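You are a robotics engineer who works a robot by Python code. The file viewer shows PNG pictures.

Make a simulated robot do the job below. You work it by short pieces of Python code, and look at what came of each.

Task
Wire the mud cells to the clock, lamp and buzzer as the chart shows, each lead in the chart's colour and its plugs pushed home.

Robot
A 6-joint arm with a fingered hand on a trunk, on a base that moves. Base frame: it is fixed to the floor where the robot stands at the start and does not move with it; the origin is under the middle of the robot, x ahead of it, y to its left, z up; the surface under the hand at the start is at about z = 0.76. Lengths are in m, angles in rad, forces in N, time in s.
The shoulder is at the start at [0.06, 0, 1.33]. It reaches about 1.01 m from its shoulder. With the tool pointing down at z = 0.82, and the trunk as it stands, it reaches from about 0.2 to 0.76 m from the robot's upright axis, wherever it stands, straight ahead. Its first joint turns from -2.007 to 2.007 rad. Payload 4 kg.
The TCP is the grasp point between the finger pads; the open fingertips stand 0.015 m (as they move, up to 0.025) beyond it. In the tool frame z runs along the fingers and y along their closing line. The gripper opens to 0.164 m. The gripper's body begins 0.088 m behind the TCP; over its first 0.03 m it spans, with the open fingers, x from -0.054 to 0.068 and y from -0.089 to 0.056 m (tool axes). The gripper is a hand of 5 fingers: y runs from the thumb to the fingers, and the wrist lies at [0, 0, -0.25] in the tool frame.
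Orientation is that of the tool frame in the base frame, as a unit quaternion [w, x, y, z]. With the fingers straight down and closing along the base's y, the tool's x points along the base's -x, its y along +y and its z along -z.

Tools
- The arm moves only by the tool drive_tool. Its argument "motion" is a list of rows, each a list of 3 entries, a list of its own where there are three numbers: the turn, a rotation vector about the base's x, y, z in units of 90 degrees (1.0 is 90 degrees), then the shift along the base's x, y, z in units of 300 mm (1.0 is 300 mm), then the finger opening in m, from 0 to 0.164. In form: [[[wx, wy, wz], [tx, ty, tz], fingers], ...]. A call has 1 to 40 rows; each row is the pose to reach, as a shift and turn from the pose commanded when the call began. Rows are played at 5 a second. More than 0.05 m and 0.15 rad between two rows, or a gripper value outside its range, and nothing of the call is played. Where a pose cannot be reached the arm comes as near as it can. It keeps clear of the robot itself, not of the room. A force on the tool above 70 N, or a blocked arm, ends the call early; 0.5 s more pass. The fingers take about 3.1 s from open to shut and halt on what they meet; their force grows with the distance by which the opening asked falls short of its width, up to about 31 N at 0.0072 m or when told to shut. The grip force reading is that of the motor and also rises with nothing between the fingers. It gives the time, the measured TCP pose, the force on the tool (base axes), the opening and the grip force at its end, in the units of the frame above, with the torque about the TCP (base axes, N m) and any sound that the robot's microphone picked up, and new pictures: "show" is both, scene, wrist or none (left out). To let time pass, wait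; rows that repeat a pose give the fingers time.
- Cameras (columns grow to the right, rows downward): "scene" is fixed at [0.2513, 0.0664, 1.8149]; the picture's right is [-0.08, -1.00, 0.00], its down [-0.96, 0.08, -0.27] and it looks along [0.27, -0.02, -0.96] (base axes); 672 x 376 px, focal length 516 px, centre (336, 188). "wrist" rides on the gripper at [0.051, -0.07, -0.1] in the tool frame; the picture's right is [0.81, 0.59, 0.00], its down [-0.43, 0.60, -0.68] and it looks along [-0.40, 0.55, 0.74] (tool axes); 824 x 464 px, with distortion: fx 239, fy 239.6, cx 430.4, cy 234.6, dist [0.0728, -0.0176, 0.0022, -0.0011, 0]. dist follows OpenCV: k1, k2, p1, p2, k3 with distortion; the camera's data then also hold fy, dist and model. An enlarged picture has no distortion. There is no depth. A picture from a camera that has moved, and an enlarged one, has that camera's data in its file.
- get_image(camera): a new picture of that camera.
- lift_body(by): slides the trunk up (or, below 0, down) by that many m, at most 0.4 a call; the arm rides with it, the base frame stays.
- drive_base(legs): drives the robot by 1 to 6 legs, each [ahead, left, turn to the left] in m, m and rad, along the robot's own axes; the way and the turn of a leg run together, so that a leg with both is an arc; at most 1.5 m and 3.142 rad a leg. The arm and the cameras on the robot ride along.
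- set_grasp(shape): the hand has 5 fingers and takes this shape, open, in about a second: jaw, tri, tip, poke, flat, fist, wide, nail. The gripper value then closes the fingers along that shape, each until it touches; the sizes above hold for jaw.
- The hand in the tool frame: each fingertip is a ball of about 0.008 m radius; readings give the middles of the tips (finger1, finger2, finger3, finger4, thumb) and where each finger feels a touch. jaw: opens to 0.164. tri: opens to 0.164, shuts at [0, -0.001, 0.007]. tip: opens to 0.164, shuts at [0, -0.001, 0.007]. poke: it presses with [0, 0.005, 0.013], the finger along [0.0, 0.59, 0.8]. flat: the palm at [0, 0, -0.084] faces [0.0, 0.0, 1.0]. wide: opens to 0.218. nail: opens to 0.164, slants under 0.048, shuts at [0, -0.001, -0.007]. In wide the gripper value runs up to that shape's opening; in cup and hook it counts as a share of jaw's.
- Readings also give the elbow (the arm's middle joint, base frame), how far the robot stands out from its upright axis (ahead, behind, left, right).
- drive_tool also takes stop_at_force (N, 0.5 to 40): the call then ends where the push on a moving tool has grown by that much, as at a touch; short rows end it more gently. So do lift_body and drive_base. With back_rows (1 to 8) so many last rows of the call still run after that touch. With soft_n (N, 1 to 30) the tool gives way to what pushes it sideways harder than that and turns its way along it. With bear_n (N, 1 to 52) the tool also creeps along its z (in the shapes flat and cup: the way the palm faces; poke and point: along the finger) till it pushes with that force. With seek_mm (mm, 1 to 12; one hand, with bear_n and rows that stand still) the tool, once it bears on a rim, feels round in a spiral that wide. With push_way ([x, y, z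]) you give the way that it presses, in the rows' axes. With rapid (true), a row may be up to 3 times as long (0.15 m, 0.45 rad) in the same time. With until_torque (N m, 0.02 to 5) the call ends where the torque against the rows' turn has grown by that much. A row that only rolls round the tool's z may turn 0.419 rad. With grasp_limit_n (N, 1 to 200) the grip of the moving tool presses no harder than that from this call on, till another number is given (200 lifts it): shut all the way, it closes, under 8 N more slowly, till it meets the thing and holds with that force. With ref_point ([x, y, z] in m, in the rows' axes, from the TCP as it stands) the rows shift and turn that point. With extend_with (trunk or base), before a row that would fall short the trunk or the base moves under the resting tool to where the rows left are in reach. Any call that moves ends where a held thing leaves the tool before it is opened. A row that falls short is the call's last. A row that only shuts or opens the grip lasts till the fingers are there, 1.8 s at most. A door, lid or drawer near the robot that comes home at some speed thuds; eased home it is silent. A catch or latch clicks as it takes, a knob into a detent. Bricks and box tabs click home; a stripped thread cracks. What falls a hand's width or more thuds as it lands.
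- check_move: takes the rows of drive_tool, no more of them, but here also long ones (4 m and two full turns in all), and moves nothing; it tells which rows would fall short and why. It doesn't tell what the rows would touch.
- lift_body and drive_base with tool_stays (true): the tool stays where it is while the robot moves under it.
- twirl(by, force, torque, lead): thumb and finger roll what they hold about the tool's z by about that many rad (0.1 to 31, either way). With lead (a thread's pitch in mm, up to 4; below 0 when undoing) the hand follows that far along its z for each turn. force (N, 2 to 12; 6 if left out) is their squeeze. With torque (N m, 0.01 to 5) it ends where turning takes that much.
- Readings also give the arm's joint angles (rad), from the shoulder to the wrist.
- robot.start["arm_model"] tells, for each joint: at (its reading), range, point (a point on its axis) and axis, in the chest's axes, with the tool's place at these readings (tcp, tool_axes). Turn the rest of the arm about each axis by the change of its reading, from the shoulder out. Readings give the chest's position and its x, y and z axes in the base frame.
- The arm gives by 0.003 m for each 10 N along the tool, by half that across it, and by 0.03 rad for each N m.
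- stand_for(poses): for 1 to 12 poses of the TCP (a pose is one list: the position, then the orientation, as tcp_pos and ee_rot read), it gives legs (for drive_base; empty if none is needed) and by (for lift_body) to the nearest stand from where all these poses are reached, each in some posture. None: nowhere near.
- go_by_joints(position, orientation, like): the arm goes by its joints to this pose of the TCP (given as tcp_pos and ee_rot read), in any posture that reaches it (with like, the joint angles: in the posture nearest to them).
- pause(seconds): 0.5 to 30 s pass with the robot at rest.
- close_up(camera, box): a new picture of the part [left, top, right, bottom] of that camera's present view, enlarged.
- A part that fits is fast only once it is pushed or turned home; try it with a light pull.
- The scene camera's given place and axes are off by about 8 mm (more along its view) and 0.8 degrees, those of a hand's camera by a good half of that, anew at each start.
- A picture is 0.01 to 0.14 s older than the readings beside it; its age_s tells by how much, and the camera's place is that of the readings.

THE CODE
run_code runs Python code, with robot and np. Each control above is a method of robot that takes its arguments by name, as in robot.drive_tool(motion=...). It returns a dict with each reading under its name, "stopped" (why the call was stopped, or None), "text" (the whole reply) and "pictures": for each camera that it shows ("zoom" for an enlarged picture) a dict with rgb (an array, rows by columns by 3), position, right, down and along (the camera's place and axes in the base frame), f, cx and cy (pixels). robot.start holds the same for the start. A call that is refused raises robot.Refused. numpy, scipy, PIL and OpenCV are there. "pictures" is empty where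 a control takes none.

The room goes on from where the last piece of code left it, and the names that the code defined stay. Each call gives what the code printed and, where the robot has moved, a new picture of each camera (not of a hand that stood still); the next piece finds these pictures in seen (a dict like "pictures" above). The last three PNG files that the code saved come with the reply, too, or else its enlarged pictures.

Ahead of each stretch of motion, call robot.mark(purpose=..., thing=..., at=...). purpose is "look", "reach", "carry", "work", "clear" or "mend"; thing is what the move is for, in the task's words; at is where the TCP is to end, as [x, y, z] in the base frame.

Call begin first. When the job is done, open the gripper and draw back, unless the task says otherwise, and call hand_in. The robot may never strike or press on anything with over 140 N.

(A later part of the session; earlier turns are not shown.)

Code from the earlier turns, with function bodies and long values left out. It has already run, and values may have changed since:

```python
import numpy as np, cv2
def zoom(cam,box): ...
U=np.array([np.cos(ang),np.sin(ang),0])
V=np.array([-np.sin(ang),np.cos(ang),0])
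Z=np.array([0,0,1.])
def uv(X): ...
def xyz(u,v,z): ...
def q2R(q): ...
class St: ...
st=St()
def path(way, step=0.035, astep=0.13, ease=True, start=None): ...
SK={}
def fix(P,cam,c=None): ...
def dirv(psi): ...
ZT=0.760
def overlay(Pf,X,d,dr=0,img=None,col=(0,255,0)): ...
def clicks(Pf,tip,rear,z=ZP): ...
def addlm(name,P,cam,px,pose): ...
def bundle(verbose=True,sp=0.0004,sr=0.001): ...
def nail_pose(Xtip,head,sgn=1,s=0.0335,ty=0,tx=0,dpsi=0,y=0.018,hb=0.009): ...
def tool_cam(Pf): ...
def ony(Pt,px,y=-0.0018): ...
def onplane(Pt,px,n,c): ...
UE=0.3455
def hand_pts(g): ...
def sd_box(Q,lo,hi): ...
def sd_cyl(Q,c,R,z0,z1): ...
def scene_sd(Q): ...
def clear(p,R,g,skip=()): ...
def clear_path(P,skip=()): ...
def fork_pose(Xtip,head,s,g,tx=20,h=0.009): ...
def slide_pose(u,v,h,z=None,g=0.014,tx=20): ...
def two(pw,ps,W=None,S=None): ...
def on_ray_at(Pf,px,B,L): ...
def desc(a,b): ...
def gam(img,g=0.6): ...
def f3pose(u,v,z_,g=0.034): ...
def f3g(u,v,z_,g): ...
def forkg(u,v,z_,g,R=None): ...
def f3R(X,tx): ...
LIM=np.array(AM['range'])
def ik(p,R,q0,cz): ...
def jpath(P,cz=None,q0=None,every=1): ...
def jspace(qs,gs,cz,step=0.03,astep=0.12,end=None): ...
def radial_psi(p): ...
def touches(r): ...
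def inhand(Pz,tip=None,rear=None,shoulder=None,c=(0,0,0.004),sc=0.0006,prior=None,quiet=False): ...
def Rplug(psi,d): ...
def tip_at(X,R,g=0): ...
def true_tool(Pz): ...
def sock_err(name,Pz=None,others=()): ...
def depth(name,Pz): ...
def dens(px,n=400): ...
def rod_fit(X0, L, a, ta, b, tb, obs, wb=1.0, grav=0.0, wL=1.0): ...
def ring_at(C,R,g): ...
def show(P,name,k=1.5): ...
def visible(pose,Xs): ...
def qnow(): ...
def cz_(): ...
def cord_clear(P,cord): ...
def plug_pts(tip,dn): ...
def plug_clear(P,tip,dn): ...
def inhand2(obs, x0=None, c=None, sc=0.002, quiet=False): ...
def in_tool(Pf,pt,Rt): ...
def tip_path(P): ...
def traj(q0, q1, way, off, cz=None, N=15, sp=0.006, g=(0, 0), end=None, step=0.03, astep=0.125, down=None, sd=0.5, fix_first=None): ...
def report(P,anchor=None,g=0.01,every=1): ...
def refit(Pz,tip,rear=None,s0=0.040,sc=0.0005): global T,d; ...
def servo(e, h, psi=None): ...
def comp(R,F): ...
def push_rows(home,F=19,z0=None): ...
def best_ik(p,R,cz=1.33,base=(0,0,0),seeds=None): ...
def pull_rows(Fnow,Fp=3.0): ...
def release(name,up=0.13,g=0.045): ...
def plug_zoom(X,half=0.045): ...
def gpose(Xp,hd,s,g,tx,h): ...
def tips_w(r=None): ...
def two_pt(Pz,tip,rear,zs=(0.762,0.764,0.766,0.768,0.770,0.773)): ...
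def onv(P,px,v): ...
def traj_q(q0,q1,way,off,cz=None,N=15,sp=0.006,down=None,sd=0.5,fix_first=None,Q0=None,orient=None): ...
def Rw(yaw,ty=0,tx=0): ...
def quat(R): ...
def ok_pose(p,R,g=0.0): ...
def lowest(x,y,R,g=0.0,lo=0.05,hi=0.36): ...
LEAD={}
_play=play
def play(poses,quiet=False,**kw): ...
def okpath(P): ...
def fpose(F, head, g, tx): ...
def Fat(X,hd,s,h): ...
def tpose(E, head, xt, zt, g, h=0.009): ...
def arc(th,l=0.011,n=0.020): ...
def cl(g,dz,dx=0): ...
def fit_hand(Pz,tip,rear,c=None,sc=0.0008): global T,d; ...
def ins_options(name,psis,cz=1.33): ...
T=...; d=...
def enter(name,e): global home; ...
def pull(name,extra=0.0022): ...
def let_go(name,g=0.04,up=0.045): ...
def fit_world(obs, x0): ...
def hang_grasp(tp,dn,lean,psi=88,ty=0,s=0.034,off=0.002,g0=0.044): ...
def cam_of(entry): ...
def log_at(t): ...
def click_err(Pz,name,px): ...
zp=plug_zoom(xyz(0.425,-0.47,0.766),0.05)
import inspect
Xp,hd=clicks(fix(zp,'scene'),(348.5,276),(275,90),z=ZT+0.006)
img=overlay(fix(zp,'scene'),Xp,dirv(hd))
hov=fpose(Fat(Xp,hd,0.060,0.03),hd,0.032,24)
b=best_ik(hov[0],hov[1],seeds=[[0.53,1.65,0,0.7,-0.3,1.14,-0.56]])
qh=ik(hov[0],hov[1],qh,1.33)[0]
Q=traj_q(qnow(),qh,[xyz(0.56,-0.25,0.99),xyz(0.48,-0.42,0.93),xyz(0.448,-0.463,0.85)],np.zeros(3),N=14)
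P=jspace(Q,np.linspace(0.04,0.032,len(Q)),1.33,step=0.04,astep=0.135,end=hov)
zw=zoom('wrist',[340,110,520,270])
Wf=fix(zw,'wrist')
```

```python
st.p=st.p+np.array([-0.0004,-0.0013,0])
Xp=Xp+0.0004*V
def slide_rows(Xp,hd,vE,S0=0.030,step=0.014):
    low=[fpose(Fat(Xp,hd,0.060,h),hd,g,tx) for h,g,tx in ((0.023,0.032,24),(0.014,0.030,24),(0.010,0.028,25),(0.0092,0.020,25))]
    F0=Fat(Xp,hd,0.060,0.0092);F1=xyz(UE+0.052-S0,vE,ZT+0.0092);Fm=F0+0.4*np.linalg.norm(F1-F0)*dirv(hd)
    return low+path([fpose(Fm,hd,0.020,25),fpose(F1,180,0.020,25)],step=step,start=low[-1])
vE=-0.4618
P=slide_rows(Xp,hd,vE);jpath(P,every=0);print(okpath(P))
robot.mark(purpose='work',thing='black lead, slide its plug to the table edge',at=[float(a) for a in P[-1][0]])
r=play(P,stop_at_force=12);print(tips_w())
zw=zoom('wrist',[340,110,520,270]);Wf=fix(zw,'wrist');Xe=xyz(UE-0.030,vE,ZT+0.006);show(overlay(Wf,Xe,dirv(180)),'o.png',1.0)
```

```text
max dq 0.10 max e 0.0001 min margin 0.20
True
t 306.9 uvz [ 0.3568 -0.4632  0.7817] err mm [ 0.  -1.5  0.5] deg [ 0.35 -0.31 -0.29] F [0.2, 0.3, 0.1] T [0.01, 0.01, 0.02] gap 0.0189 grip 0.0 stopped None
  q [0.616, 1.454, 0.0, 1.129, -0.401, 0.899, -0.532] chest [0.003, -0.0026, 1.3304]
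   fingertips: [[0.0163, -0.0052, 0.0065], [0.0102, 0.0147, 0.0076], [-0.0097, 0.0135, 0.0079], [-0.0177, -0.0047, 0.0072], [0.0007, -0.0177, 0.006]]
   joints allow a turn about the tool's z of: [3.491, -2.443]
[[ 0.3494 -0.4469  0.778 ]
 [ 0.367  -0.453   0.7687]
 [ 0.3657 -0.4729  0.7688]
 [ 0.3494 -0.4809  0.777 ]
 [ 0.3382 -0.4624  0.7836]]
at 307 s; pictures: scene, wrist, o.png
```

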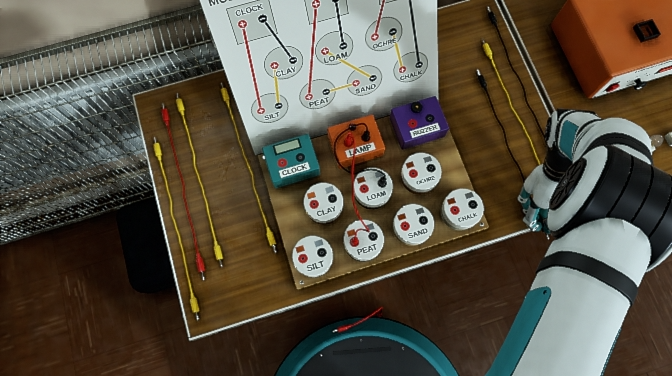

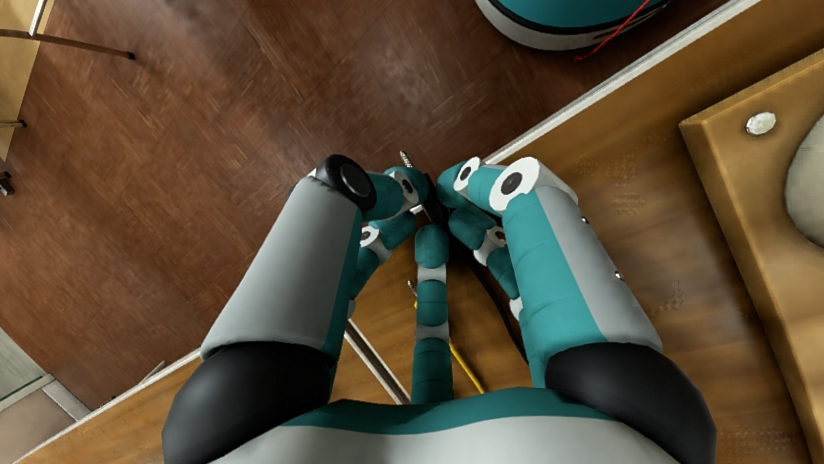

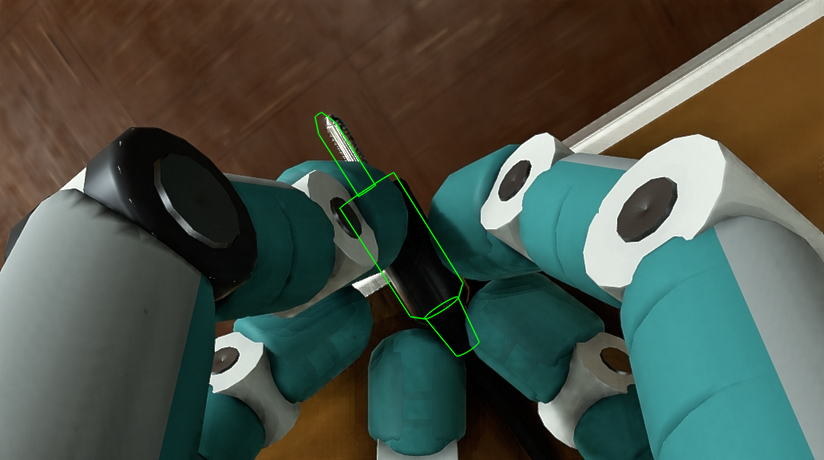

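```python
Xe,he=clicks(Wf,(326,114),(474,345),z=ZT+0.006)
pt,Rt=true_tool(zw);print(uv(pt),uv(st.p),uv(st.mp))
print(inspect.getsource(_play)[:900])
show(zoom('wrist',[380,140,480,240]),'z.png',1.3)
```

```text
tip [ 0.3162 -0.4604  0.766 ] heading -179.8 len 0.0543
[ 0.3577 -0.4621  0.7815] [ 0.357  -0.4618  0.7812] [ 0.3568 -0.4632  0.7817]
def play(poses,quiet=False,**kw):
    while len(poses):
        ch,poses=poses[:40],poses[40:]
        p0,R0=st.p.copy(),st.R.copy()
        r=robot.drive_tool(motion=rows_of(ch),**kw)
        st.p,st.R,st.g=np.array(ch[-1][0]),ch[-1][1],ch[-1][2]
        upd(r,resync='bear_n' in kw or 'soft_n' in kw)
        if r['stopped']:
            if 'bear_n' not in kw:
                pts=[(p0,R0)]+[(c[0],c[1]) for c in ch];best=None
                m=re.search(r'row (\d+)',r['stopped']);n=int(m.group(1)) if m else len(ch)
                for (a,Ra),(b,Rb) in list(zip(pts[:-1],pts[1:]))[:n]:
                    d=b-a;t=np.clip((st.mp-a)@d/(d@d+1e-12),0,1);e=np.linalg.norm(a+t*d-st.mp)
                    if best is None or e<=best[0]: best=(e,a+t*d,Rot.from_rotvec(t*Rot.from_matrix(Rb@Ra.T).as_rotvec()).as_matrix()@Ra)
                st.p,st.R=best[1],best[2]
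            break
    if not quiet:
at 308 s; pictures: z.png
```

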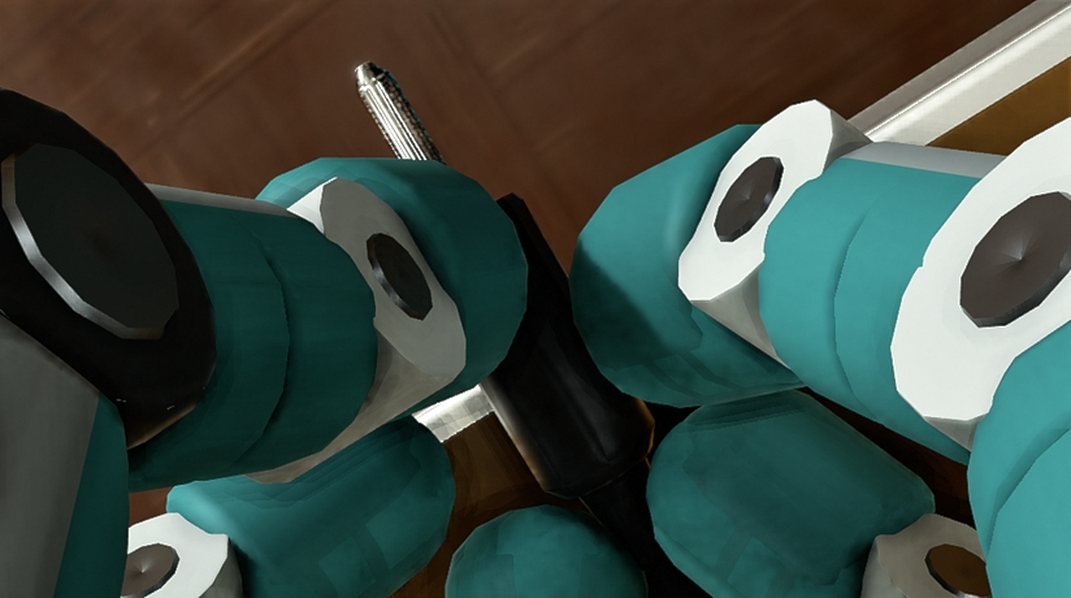

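```python
def tip_rows(vE):
    E=xyz(UE,vE,ZT)
    return [tpose(E,180,0.011,0.0235,0.029,0.0105),tpose(E,180,0.011,0.022,0.029,0.0095)]+[tpose(E,180,*arc(th),0.029,0.0092) for th in (4,13,22,30,37)]
def close_rows(p0,R):
    P=[(p0-R[:,1]*(0.029-g)/2,R,g) for g in (0.025,0.021,0.017)]
    return P+[(P[-1][0]+0.003*Z,R,0.0)]
vE=-0.4606
P=tip_rows(vE);print([np.degrees(np.arccos(-x[1][2,2])).round(1) for x in P]);jpath(P,every=0);print(okpath(P))
robot.mark(purpose='reach',thing='black lead plug, tip it up over the edge and grip it',at=[float(a) for a in P[-1][0]])
r=play(P,stop_at_force=12);print(tips_w())
zw=zoom('wrist',[380,145,490,255]);show(zw,'z.png',1.0)
```

```text
[np.float64(18.6), np.float64(17.9), np.float64(14.2), np.float64(11.1), np.float64(7.4), np.float64(3.7), np.float64(0.2)]
max dq 0.14 max e 0.0000 min margin 0.65
True
t 309.8 uvz [ 0.346  -0.4598  0.7774] err mm [-1.3  0.5  1.6] deg [ 0.05 -0.21  0.12] F [-0.6, -0.2, 0.5] T [-0.02, 0.0, 0.03] gap 0.0284 grip 0.1 stopped None
  q [0.771, 1.286, 0.0, 1.489, -0.003, 0.367, -0.997] chest [0.0016, -0.0014, 1.3295]
   fingertips: [[0.0214, -0.0068, 0.0057], [0.0131, 0.0182, 0.0071], [-0.0129, 0.018, 0.0068], [-0.0211, -0.0072, 0.0066], [-0.0001, -0.0228, 0.0075]]
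   joints allow a turn about the tool's z of: [4.014, -1.92]
[[ 0.3392 -0.4385  0.7717]
 [ 0.3642 -0.4467  0.7703]
 [ 0.3641 -0.4727  0.7706]
 [ 0.3389 -0.481   0.7708]
 [ 0.3232 -0.46    0.7699]]
at 310 s; pictures: scene, wrist, z.png
```

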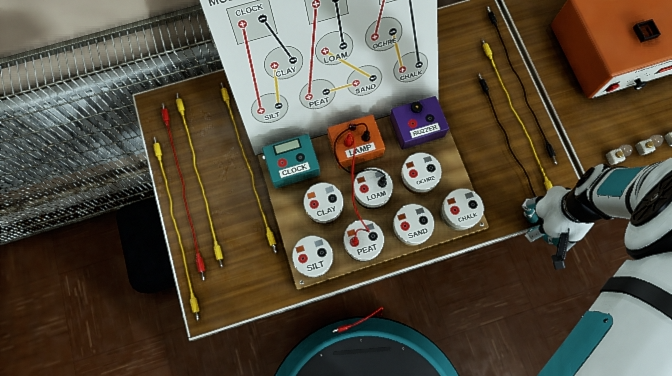

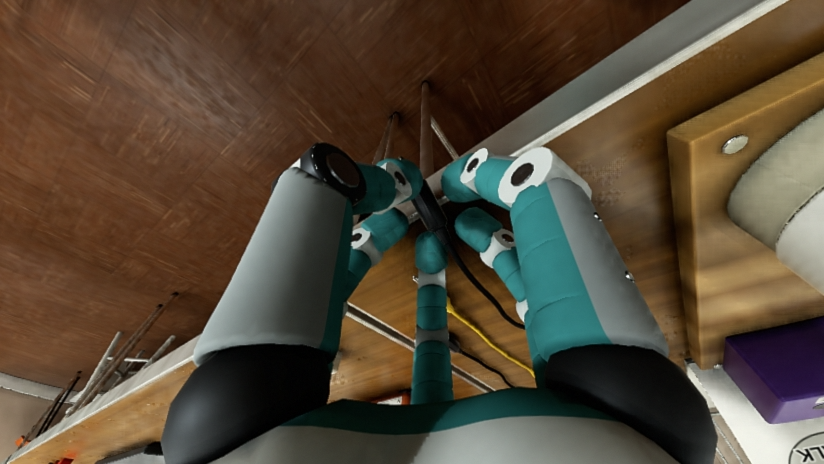

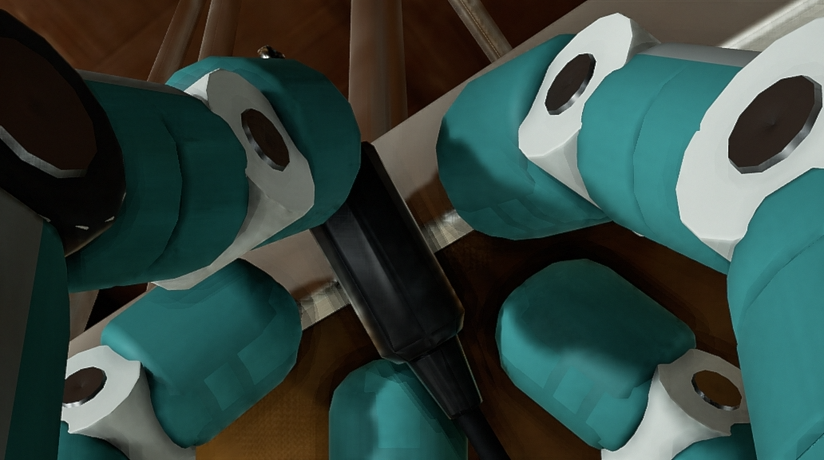

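```python
Wf=fix(zw,'wrist');pt,Rt=true_tool(zw)
for vv in (-0.4596,-0.4604,-0.4612):
    a=onv(Wf,(266,48),vv);b_=onv(Wf,(466,412),vv);print(uv(a),uv(b_),np.linalg.norm(a-b_).round(4),np.degrees(np.arctan2((b_-a)[2],(b_-a)@U)).round(1))
print(uv(pt),r['text'][-400:])
Pt=tool_cam(zw);T_,d_=inhand2([(Pt,0,(266,48),0.2),(Pt,0.055,(466,412),0.3)],x0=[0,-0.03,0.03,0,-1.0],c=Rt.T@(xyz(UE,vE,ZT)+0.006*(Z*np.cos(0.6)-U*np.sin(0.6))-pt),sc=0.001)
```

```text
[ 0.316  -0.4596  0.7473] [ 0.3612 -0.4596  0.7789] 0.0552 34.9
[ 0.3166 -0.4604  0.7451] [ 0.3626 -0.4604  0.7773] 0.0562 34.9
[ 0.3172 -0.4612  0.7429] [ 0.364  -0.4612  0.7756] 0.0571 34.9
[ 0.3456 -0.4597  0.7754]  angles: [0.771, 1.286, 0.0, 1.489, -0.003, 0.367, -0.997]
elbow: [0.312, -0.2443, 1.3905]
joints allow a turn about the tool's z of: [4.014, -1.92]
trunk travel left (down, up): [-0.858, 0.132]
robot x, y, heading: [0.0017, 0.0022, 0.003]
stands out: [0.505, 0.308, 0.308, 0.437]
chest position: [0.0016, -0.0014, 1.3295]
chest axes: [[1.0, 0.0, -0.0013], [0.0, 1.0, 0.0009], [0.0013, -0.0009, 1.0]]
T [ 0.0004 -0.0298  0.0273] d [ 0.015 -0.84   0.542] tilt 57.1 sd [0.0008 0.0007 0.0021 0.0653 0.2979] cost 1.6
at 310 s; pictures: none, as the robot has not moved
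```

```python
P=close_rows(st.p.copy(),st.R.copy())
r=play(P,grasp_limit_n=15);print(tips_w())
zw=zoom('wrist',[380,145,490,255]);show(zw,'z.png',1.5)
```

```text
t 311.1 uvz [ 0.3416 -0.4607  0.7801] err mm [0.4 0.  1.3] deg [ 0.12 -0.12 -0.04] F [-0.6, -0.2, -0.4] T [0.01, -0.02, 0.0] gap 0.0212 grip 11.4 stopped None
  q [0.782, 1.276, 0.0, 1.504, -0.003, 0.361, -1.005] chest [0.0018, -0.0014, 1.3295]
   fingertips: [[0.0101, -0.0035, 0.0017], [0.0089, 0.0089, 0.003], [-0.0088, 0.0087, 0.0029], [-0.0102, -0.0027, 0.0019], [0.0009, -0.012, 0.0035]]
   touch: [[0.0069, -0.003, 0.0041], [0.0047, 0.007, 0.0025], [-0.0043, 0.0058, 0.0035], [-0.005, -0.0033, 0.0037], -]
   joints allow a turn about the tool's z of: [4.014, -1.92]
[[ 0.3381 -0.4506  0.7784]
 [ 0.3505 -0.4518  0.7771]
 [ 0.3502 -0.4695  0.7772]
 [ 0.3388 -0.4709  0.7782]
 [ 0.3295 -0.4597  0.7766]]
at 311 s; pictures: scene, wrist, z.png
```

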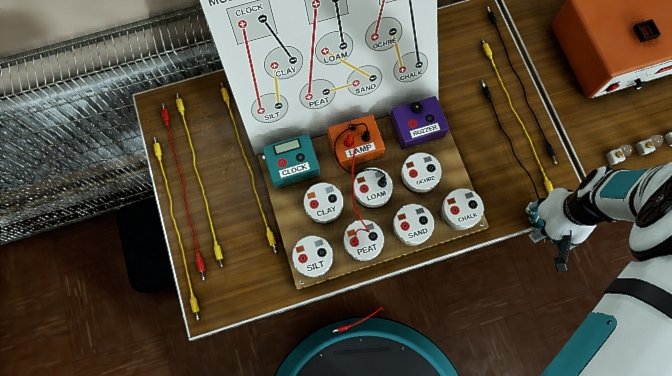

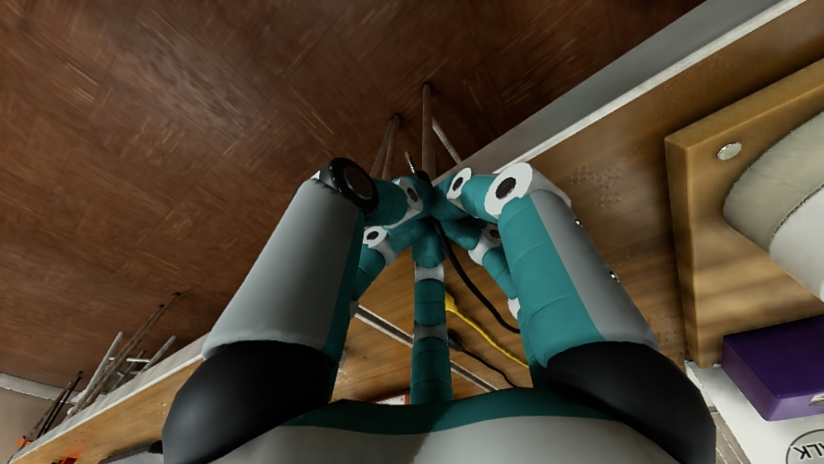

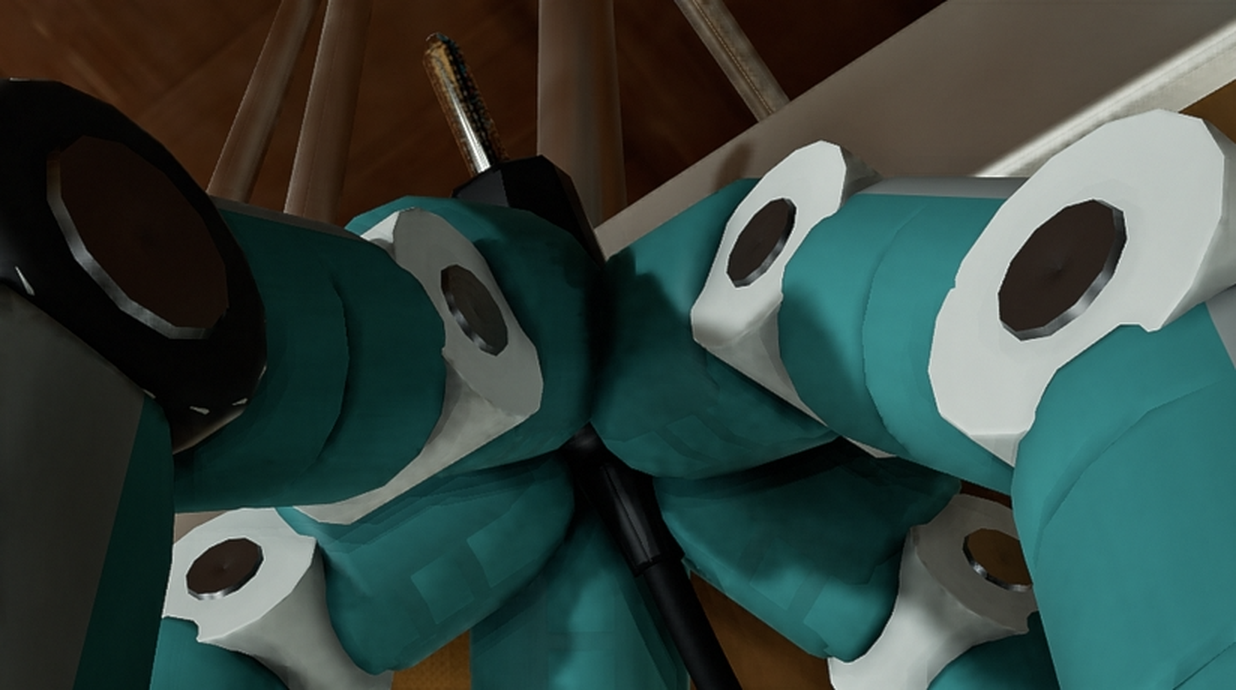

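```python
k=1/1.5
fit_hand(zw,(436*k,37*k),(652*k,566*k),c=[0.0005,0.0,0.004])
r=robot.pause(seconds=0.5) if False else None
ins_options('CLAY-',[-108,-72,-36,0,36,72,108,144,180])
```

```text
T [ 0.0014 -0.0272  0.0384] d [ 0.011 -0.622  0.783] tilt 38.5 sd [0.0003 0.0003 0.0006 0.0108 0.025 ] cost 0.5
 s of fingers [0.0433, 0.05, 0.0502, 0.0439, 0.0367] world dir [-0.62  0.01 -0.78]
-108 (0.0043, 'plugLAMP-', 'cam') []
-72 (0.0229, 'CLOCK', 'f5.2') [[-0.23, 1.38, 0.0, 1.18, -0.19, 1.25, 2.95]]
-36 (0.0347, 'CLOCK', 'f5.2') [[-0.37, 1.28, 0.0, 1.41, -0.54, 1.03, 2.76], [-0.37, 1.28, 0.0, 1.41, 2.61, -1.03, -0.38]]
0 (0.0379, 'LOAM', 'f3.0') [[-0.46, 1.18, 0.0, 1.72, -1.06, 0.76, 2.78], [-0.46, 1.18, 0.0, 1.73, 2.08, -0.76, -0.36]]
36 (0.0286, 'plugPEAT+', 'f4.2') [[-0.45, 1.12, 0.0, 2.02, 1.19, -0.67, -0.03]]
72 (0.0258, 'plugPEAT+', 'body') [[-0.24, 1.11, 0.0, 2.19, 0.29, -0.82, 0.05]]
108 (0.0102, 'plugPEAT+', 'f5.2') [[0.07, 1.11, 0.0, 2.16, -0.52, -0.78, -0.12]]
144 (0.0201, 'LOAM', 'f5.1') [[0.22, 1.13, 0.0, 1.94, -1.46, -0.66, 0.1]]
180 (0.0115, 'plugLOAM-', 'f5.2') [[0.2, 1.2, 0.0, 1.63, 0.89, 0.83, -2.78], [0.2, 1.2, 0.0, 1.63, -2.26, -0.83, 0.36]]
at 311 s; pictures: none, as the robot has not moved
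```

```python
for i,l in enumerate(st.log):
    if 'snap' in l['text']:
        R_=q2R(l['ee_rot']);x=uv(R_[:,0]);print(i,uv(np.array(l['tcp_pos'])).round(3),'psi %.0f'%np.degrees(np.arctan2(x[1],x[0])),'tilt %.1f'%np.degrees(np.arccos(-R_[2,2])),l['joint angles'],touches(l).__len__(),np.round(l['force'],1))
print(len(st.log));print({k:uv(v).round(3).tolist() for k,v in SK.items()})
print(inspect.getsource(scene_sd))
```

```text
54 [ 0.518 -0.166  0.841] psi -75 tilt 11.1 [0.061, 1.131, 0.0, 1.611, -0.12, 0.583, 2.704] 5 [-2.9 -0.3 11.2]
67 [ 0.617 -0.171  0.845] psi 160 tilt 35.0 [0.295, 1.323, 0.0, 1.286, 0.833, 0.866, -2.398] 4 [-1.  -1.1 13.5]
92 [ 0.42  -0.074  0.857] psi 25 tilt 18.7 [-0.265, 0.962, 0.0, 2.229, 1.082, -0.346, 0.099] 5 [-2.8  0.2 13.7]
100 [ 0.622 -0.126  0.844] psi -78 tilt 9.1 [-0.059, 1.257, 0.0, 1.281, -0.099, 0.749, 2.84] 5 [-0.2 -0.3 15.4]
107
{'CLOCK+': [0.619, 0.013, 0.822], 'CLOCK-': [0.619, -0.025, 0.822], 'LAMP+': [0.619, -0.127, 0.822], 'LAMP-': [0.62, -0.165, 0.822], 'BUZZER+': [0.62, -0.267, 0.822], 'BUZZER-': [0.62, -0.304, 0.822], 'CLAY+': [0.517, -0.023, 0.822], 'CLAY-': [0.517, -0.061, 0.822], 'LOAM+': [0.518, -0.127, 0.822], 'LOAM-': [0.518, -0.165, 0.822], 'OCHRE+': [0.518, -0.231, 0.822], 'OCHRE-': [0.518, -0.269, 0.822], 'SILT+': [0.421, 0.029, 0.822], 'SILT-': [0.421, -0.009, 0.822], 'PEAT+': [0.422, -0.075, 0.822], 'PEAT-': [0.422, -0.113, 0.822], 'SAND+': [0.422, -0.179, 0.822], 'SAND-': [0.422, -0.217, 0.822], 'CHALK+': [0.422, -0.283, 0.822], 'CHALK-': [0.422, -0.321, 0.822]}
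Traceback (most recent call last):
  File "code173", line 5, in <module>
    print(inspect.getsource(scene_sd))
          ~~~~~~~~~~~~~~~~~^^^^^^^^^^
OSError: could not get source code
at 311 s; pictures: none, as the robot has not moved
```

```python
print(LIM.round(2))
PSI=-72
hov=tip_at(SK['CLAY-']+0.026*Z,Rplug(PSI,d),0)
qc=ik(hov[0],hov[1],np.array([-0.23,1.38,0,1.18,-0.19,1.25,2.95]),1.33)[0];print(qc.round(2))
way=[xyz(0.300,-0.46,0.79),xyz(0.282,-0.455,0.92),xyz(0.275,-0.42,1.04),xyz(0.27,-0.28,1.05),xyz(0.27,-0.12,0.98),xyz(0.285,-0.04,0.90),xyz(0.35,-0.028,0.868),xyz(0.43,-0.03,0.862),xyz(0.49,-0.048,0.855)]
Q=traj_q(qnow(),qc,way,T,N=24,down=d,sd=0.6,fix_first=3)
P=jspace(Q,np.zeros(len(Q)),1.33,step=0.028,end=hov);report(P,every=2);jpath(P,every=4);print(okpath(P))
```

```text
[[-1.95  1.95]
 [-0.31  2.71]
 [ 0.    0.  ]
 [ 0.03  2.57]
 [-2.86  2.86]
 [-1.41  1.41]
 [-3.    3.  ]]
[-0.23  1.26  0.    1.27 -0.19  1.26  2.95]
min clear (0.0159, 'table', 'f2.0') 37 rows
max dq 0.16 max e 0.0002 min margin 0.05
0 [ 0.31  -0.459  0.754] (0.0159, 'table', 'f2.0')  dir [-0.63  0.01 -0.78] win [ 1. -0. -0.]
2 [ 0.297 -0.458  0.808] (0.0701, 'table', 'f2.0')  dir [-0.64 -0.01 -0.77] win [ 1. -0. -0.]
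4 [ 0.289 -0.456  0.863] (0.125, 'table', 'f2.0')  dir [-0.64 -0.01 -0.77] win [ 1.  -0.1 -0. ]
6 [ 0.283 -0.454  0.917] (0.1781, 'CHALK', 'f2.0')  dir [-0.62  0.04 -0.78] win [ 1.  -0.2  0. ]
8 [ 0.279 -0.448  0.971] (0.2181, 'CHALK', 'f1.0')  dir [-0.57  0.1  -0.81] win [ 0.9 -0.4  0.1]
10 [ 0.277 -0.434  1.021] (0.257, 'CHALK', 'f1.0')  dir [-0.5   0.17 -0.85] win [ 0.8 -0.6  0.1]
12 [ 0.274 -0.402  1.044] (0.2715, 'CHALK', 'f1.0')  dir [-0.41  0.27 -0.87] win [ 0.7 -0.7  0.2]
14 [ 0.272 -0.348  1.048] (0.267, 'CHALK', 'f1.0')  dir [-0.33  0.39 -0.86] win [ 0.5 -0.9  0.2]
16 [ 0.27  -0.289  1.048] (0.2628, 'CHALK', 'f1.0')  dir [-0.26  0.48 -0.84] win [ 0.3 -1.   0.1]
18 [ 0.269 -0.232  1.039] (0.2578, 'CHALK', 'f1.0')  dir [-0.19  0.55 -0.81] win [ 0.1 -1.   0.1]
20 [ 0.268 -0.18   1.017] (0.2336, 'SAND', 'f1.0')  dir [-0.15  0.59 -0.8 ] win [-0.1 -1.   0.1]
22 [ 0.269 -0.133  0.989] (0.202, 'plugPEAT+', 'f1.1')  dir [-0.14  0.59 -0.8 ] win [-0.3 -1.   0.1]
24 [ 0.275 -0.091  0.956] (0.1543, 'plugPEAT+', 'f1.2')  dir [-0.15  0.56 -0.82] win [-0.4 -0.9  0.2]
26 [ 0.281 -0.054  0.917] (0.1089, 'plugPEAT+', 'f1.2')  dir [-0.17  0.5  -0.85] win [-0.4 -0.8  0.3]
28 [ 0.311 -0.031  0.881] (0.064, 'plugPEAT+', 'f1.2')  dir [-0.16  0.4  -0.9 ] win [-0.5 -0.7  0.5]
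30 [ 0.366 -0.026  0.866] (0.0395, 'plugPEAT+', 'f1.1')  dir [-0.11  0.31 -0.95] win [-0.6 -0.6  0.5]
32 [ 0.422 -0.029  0.862] (0.0313, 'plugPEAT+', 'f1.0')  dir [-0.07  0.2  -0.98] win [-0.6 -0.5  0.6]
34 [ 0.478 -0.044  0.856] (0.0526, 'plugPEAT+', 'f2.0')  dir [-0.03  0.09 -1.  ] win [-0.7 -0.4  0.6]
36 [ 0.517 -0.061  0.848] (0.0504, 'CLAY', 'f5.0')  dir [ 0.  0. -1.] win [-0.7 -0.2  0.6]
0 [ 0.78  1.24  1.54 -0.03  0.36 -0.98] dq 0.03 e 0.0002 margin 1.03 elbow [ 0.24 -0.31  1.41] wrist [ 0.34 -0.46  1.04]
4 [ 0.78  0.93  1.82 -0.23  0.34 -0.71] dq 0.08 e 0.0000 margin 0.75 elbow [ 0.22 -0.27  1.51] wrist [ 0.32 -0.43  1.15]
8 [ 0.78  0.62  2.03 -0.33  0.34 -0.3 ] dq 0.11 e 0.0000 margin 0.53 elbow [ 0.18 -0.21  1.59] wrist [ 0.31 -0.4   1.26]
12 [ 0.74  0.36  2.21 -0.39  0.4   0.23] dq 0.14 e 0.0000 margin 0.36 elbow [ 0.15 -0.15  1.65] wrist [ 0.29 -0.35  1.33]
16 [ 0.57  0.24  2.37 -0.38  0.54  0.82] dq 0.15 e 0.0000 margin 0.20 elbow [ 0.14 -0.1   1.66] wrist [ 0.31 -0.27  1.33]
20 [ 0.33  0.33  2.41 -0.31  0.67  1.41] dq 0.14 e 0.0000 margin 0.15 elbow [ 0.19 -0.09  1.65] wrist [ 0.35 -0.2   1.29]
24 [ 0.06  0.61  2.3  -0.2   0.74  1.92] dq 0.12 e 0.0000 margin 0.26 elbow [ 0.28 -0.08  1.6 ] wrist [ 0.41 -0.12  1.21]
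28 [-0.18  0.93  2.03 -0.11  0.86  2.37] dq 0.11 e 0.0000 margin 0.54 elbow [ 0.36 -0.03  1.51] wrist [ 0.48 -0.03  1.12]
32 [-0.24  1.08  1.66 -0.13  1.07  2.69] dq 0.10 e 0.0000 margin 0.31 elbow [ 0.39 -0.01  1.46] wrist [ 0.58 -0.01  1.1 ]
36 [-0.23  1.26  1.27 -0.19  1.26  2.95] dq 0.06 e 0.0000 margin 0.05 elbow [ 0.41 -0.01  1.4 ] wrist [ 0.67 -0.01  1.09]
max dq 0.16 max e 0.0002 min margin 0.05
True
at 311 s; pictures: scene, wrist
```

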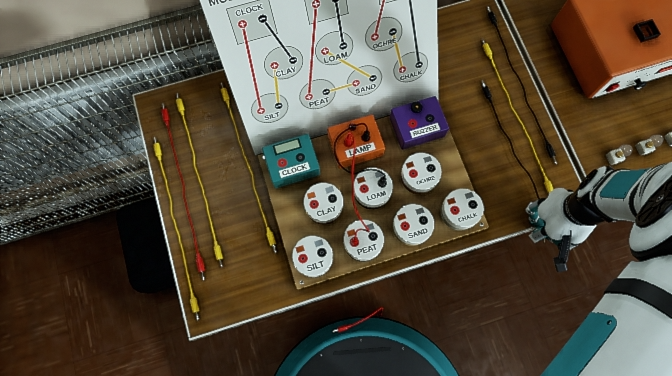

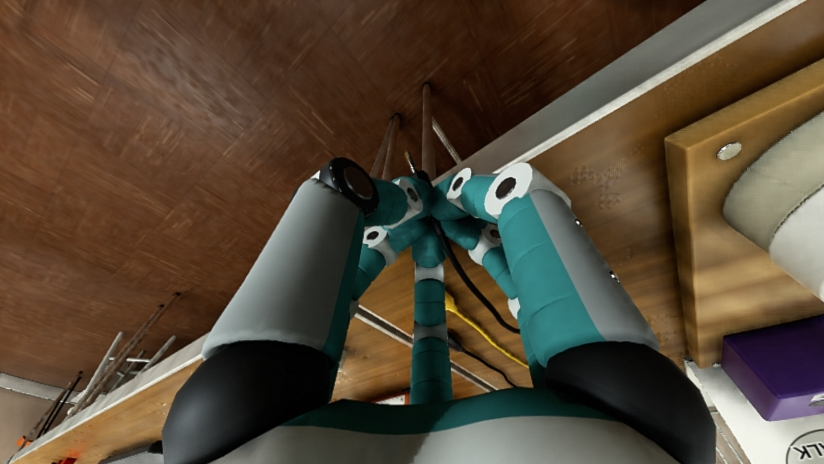

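```python
PSI=-60
def plan_carry(name,PSI,seed,way,N=24,ff=3,cz=1.33,step=0.028,sd=0.6,h=0.026):
    global hov
    hov=tip_at(SK[name]+h*Z,Rplug(PSI,d),0)
    qc=ik(hov[0],hov[1],np.array(seed,float),cz)[0];print('end q',qc.round(2))
    Q=traj_q(qnow(),qc,way,T,cz=cz,N=N,down=d,sd=sd,fix_first=ff)
    return jspace(Q,np.zeros(len(Q)),cz,step=step,end=hov)
P=plan_carry('CLAY-',PSI,qc,way);print(min(clear(*x) for x in P[1:]));jpath(P,every=0);assert okpath(P)
robot.mark(purpose='carry',thing='black lead, first plug to CLAY-',at=[float(a) for a in hov[0]])
r=play(P[:5]);Prest=P[5:]
zw=zoom('wrist',[380,145,490,255]);show(zw,'z.png',1.5)
```

```text
end q [-0.28  1.24  0.    1.33 -0.3   1.21  2.87]
(0.0344, 'plugPEAT+', 'f1.0')
max dq 0.15 max e 0.0002 min margin 0.13
t 312.8 uvz [ 0.318  -0.4561  0.901 ] err mm [0.5 0.5 1.2] deg [0.32 0.04 0.19] F [-0.1, -0.3, -0.6] T [0.0, 0.03, -0.01] gap 0.0177 grip 15.9 stopped None
  q [0.782, 0.929, 0.0, 1.822, -0.204, 0.335, -0.735] chest [0.0018, -0.0013, 1.3295]
   fingertips: [[0.0086, -0.0026, 0.0024], [0.0078, 0.0071, 0.0024], [-0.0089, 0.0073, 0.0029], [-0.009, -0.0026, 0.003], [-0.0001, -0.0105, 0.0033]]
   touch: [[0.005, -0.0019, 0.0053], [0.0041, 0.0047, 0.004], [-0.0053, 0.0049, 0.0042], [-0.0058, -0.0016, 0.0036], -]
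   joints allow a turn about the tool's z of: [3.665, -2.269]
at 313 s; pictures: scene, wrist, z.png
```

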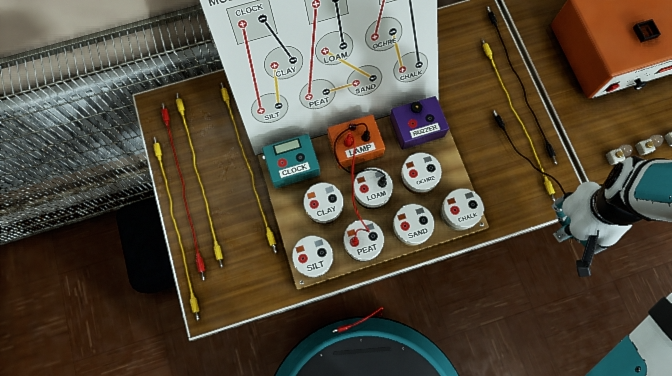

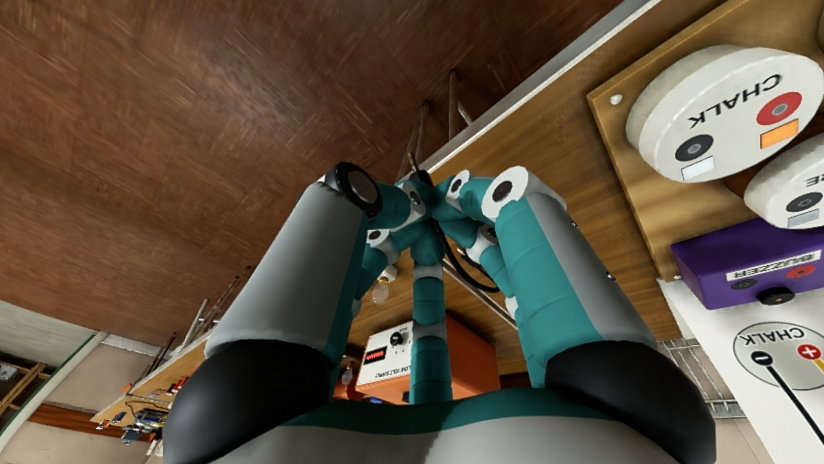

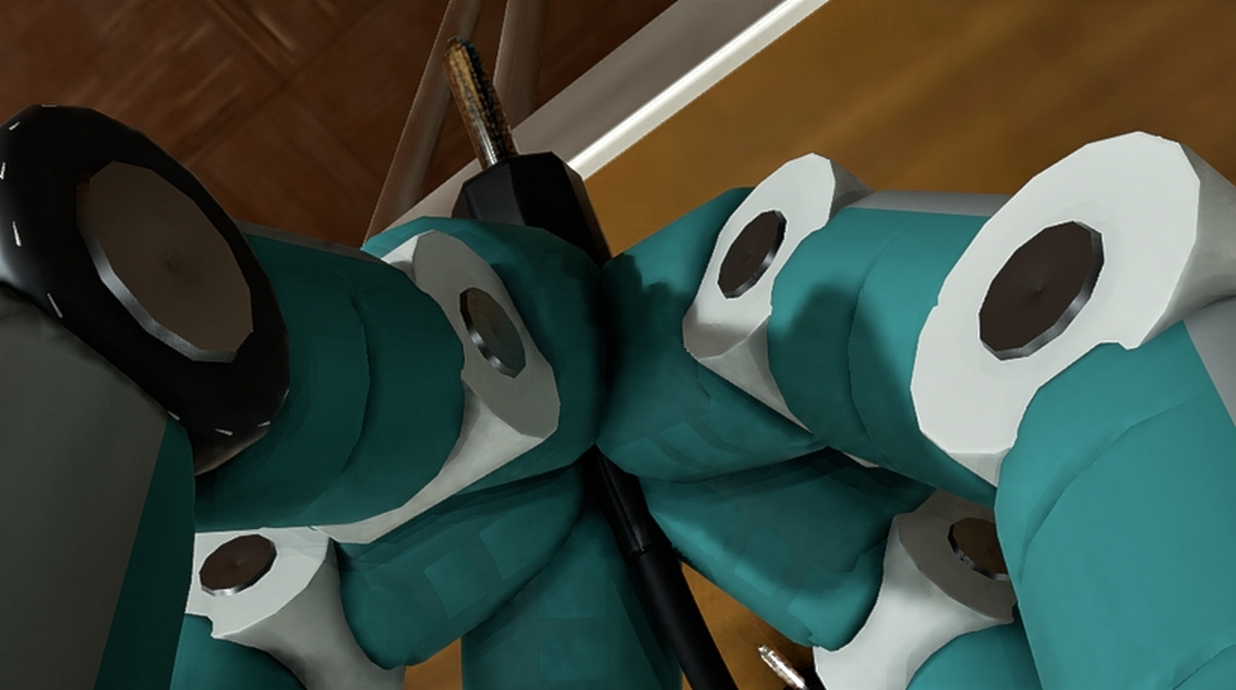

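```python
fit_hand(zw,(459*k,39*k),(643*k,551*k),c=[0.0,0.001,0.004])
assert okpath(Prest)
r=play(Prest)
zw=zoom('wrist',[380,145,490,255]);show(zw,'z.png',1.5)
```

```text
T [ 0.0018 -0.0246  0.0422] d [ 0.025 -0.561  0.828] tilt 34.1 sd [0.0003 0.0003 0.0006 0.0097 0.0193] cost 0.6
 s of fingers [0.0451, 0.0506, 0.0507, 0.0451, 0.0402] world dir [-0.58 -0.   -0.82]
t 320.3 uvz [ 0.5193 -0.0579  0.8948] err mm [-0.2  1.  -0.2] deg [0.02 0.06 0.2 ] F [0.3, 0.2, -0.7] T [0.02, 0.05, 0.02] gap 0.0176 grip 14.8 stopped None
  q [-0.278, 1.222, 0.0, 1.353, -0.298, 1.201, 2.866] chest [0.0034, 0.0023, 1.3296]
   fingertips: [[0.0086, -0.0026, 0.0024], [0.0078, 0.0071, 0.0024], [-0.0082, 0.0061, 0.0031], [-0.0095, -0.0028, 0.0018], [-0.0001, -0.0105, 0.0033]]
   touch: [[0.0058, -0.0018, 0.0041], [0.0049, 0.0049, 0.0039], [-0.004, 0.0051, 0.0043], [-0.0067, -0.0017, 0.004], -]
   joints allow a turn about the tool's z of: [0.0, -5.76]
at 320 s; pictures: scene, wrist, z.png
```

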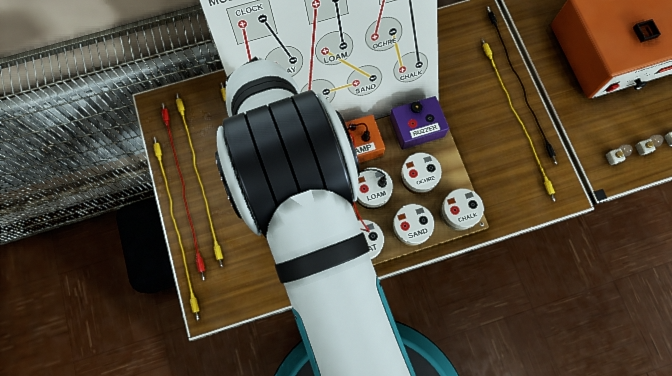

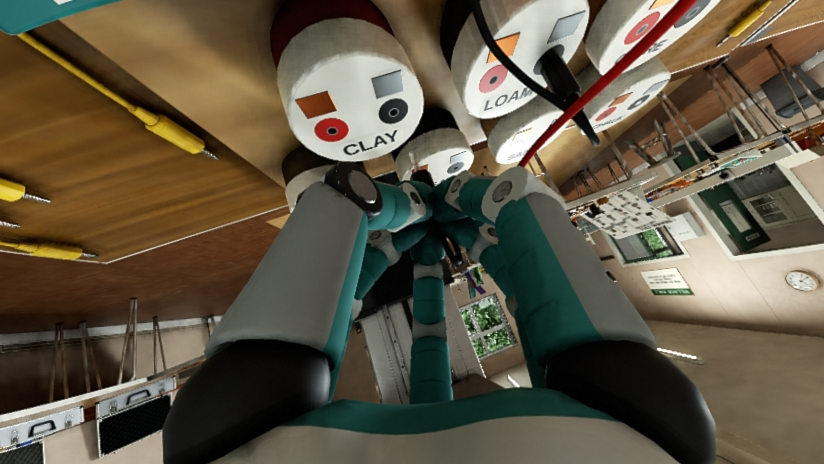

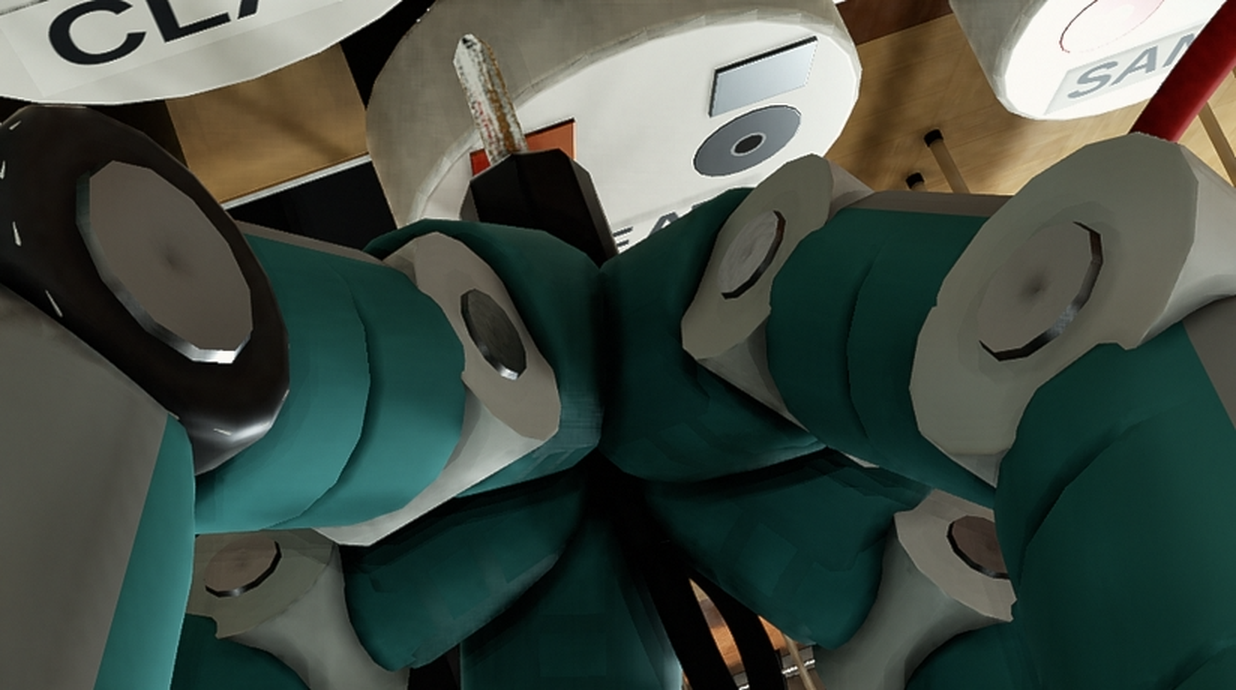

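```python
g_=np.clip((zw['rgb']/255.)**0.5*255,0,255).astype(np.uint8);show(g_,'g.png',1.5)
refit(zw,(468*k,37*k),s0=0.046)
e=sock_err('CLAY-',others=['CLAY+','LOAM+'])
x=servo(e,0.005,PSI);print(clear(*x))
P=path([x],step=0.012);assert okpath(P)
r=play(P)
zw=zoom('wrist',[380,125,490,235]);show(zw,'z.png',1.5)
```

```text
T [ 0.0025 -0.0242  0.0425] d [ 0.04  -0.552  0.833] tilt 33.6 moved mm [0.8 0.4 0.2] cost 0.1
CLAY- d(uv) mm [0.3 0.3] R 9.35 q 1.0 | CLAY+ d(uv) mm [0.3 0.1] R 9.37 q 1.0 | 
tip - socket mm [-5.09 -3.02 24.64] seen dir [-0.045  -0.081  -0.9957]
(0.0346, 'CLAY', 'f5.0')
t 321.2 uvz [ 0.522  -0.0609  0.8756] err mm [ 0.1 -0.5 -0.2] deg [-0.31  0.23  0.01] F [1.3, 0.4, -0.5] T [-0.03, 0.0, -0.01] gap 0.0176 grip 15.3 stopped None
  q [-0.25, 1.225, 0.0, 1.375, -0.264, 1.101, 2.831] chest [0.0034, 0.002, 1.3296]
   fingertips: [[0.0086, -0.0026, 0.0024], [0.0078, 0.0071, 0.0024], [-0.0082, 0.0061, 0.0031], [-0.0095, -0.0028, 0.0018], [-0.0001, -0.0105, 0.0033]]
   touch: [[0.0061, -0.0016, 0.0043], [0.0048, 0.0045, 0.004], [-0.0052, 0.0047, 0.004], [-0.0063, -0.0016, 0.0044], -]
   joints allow a turn about the tool's z of: [0.175, -5.76]
at 321 s; pictures: scene, wrist, g.png, z.png
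```

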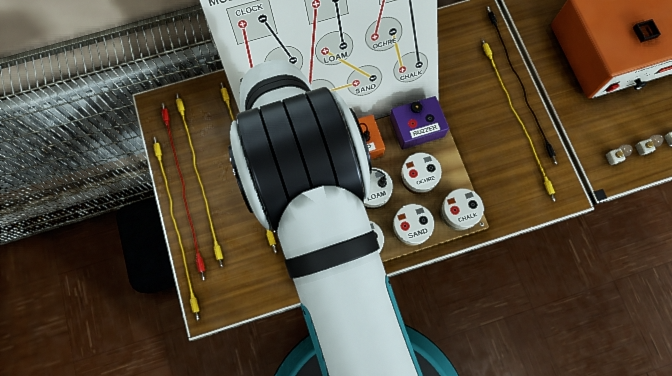

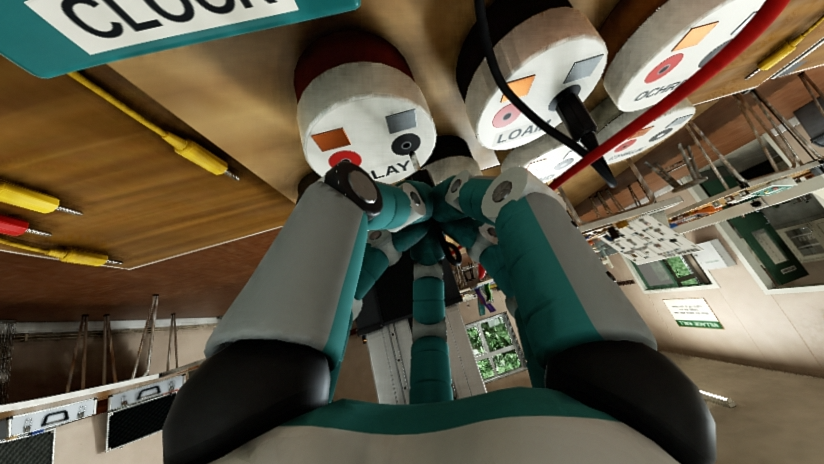

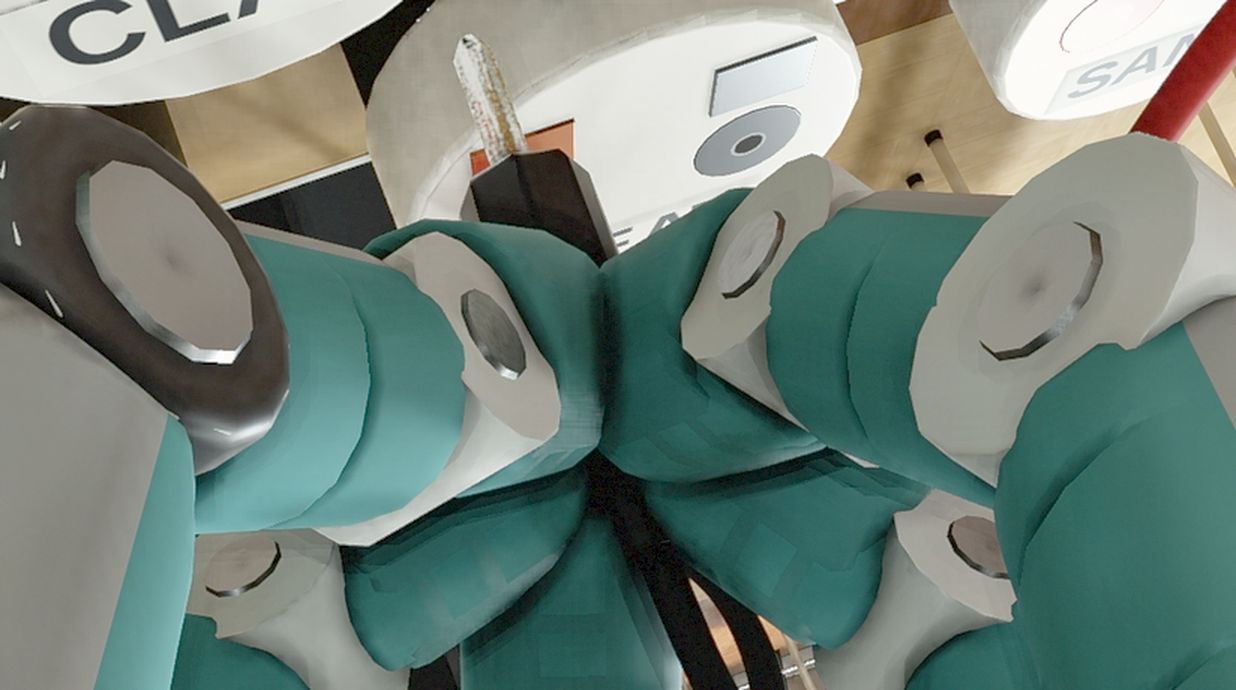

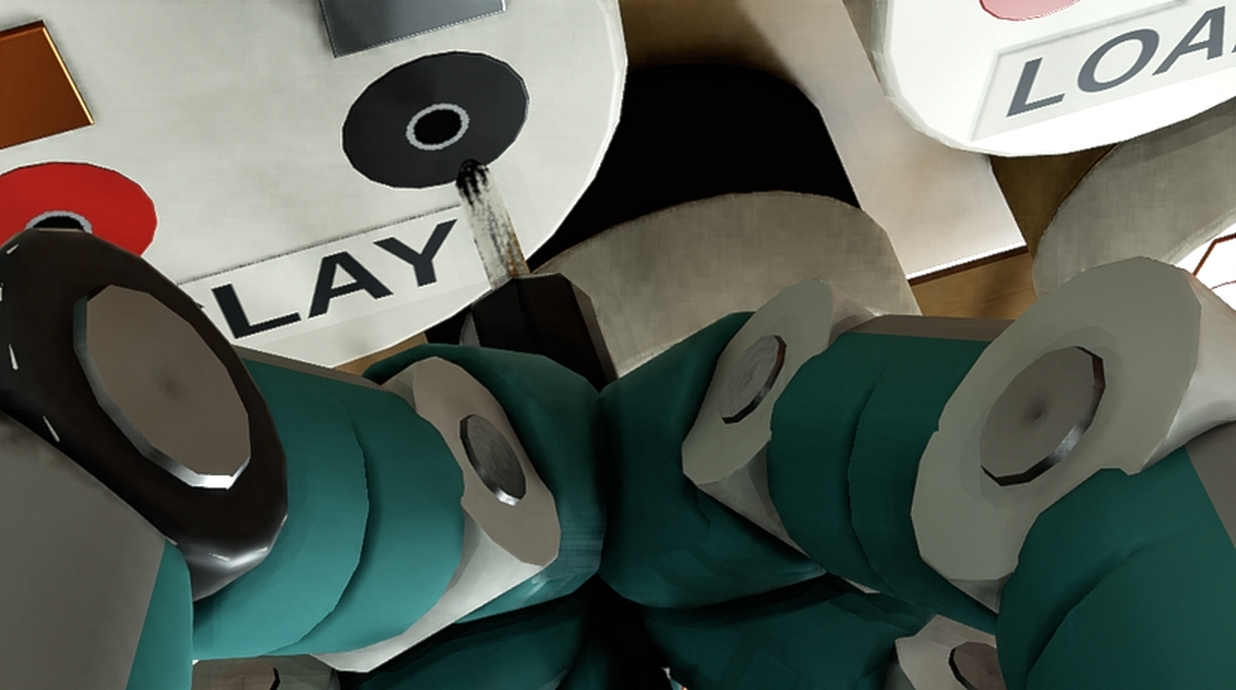

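```python
refit(zw,(470*k,161*k),s0=0.046)
e=click_err(zw,'CLAY-',(437*k,126*k))
r,left=enter('CLAY-',e)
zw=zoom('wrist',[380,125,490,235]);show(zw,'z.png',1.0)
```

```text
T [ 0.0027 -0.0239  0.0426] d [ 0.043 -0.547  0.836] tilt 33.3 moved mm [0.1 0.2 0.1] cost 0.0
tip - socket mm [ 1.24 -1.63  5.54] socket vs map [-0.6  1.   0. ]
t 323.4 uvz [ 0.5216 -0.0594  0.8607] err mm [ 0.6 -0.7 -0. ] deg [-0.4   0.11 -0.11] F [-0.2, 0.5, 0.7] T [0.02, -0.03, -0.02] gap 0.0175 grip 15.2 stopped stopped in row 7: the force on the tool changed by as much as was asked; the commanded pose now lies on the row's line, as far along as the tool got
  q [-0.253, 1.264, 0.0, 1.347, -0.264, 1.091, 2.836] chest [0.0034, 0.0022, 1.3296]
   fingertips: [[0.0086, -0.0026, 0.0024], [0.0078, 0.0071, 0.0024], [-0.0082, 0.0061, 0.0031], [-0.0095, -0.0028, 0.0018], [-0.0001, -0.0105, 0.0033]]
   touch: [[0.0058, -0.002, 0.0057], [0.0047, 0.0051, 0.0042], [-0.0042, 0.005, 0.0041], [-0.0056, -0.0023, 0.0038], -]
   joints allow a turn about the tool's z of: [0.175, -5.76]
   stopped in row 7: the force on the tool changed by as much as was asked; the commanded pose now lies on the row's line, as far along as the tool got
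left to home mm 8.4
at 323 s; pictures: scene, wrist, z.png
```

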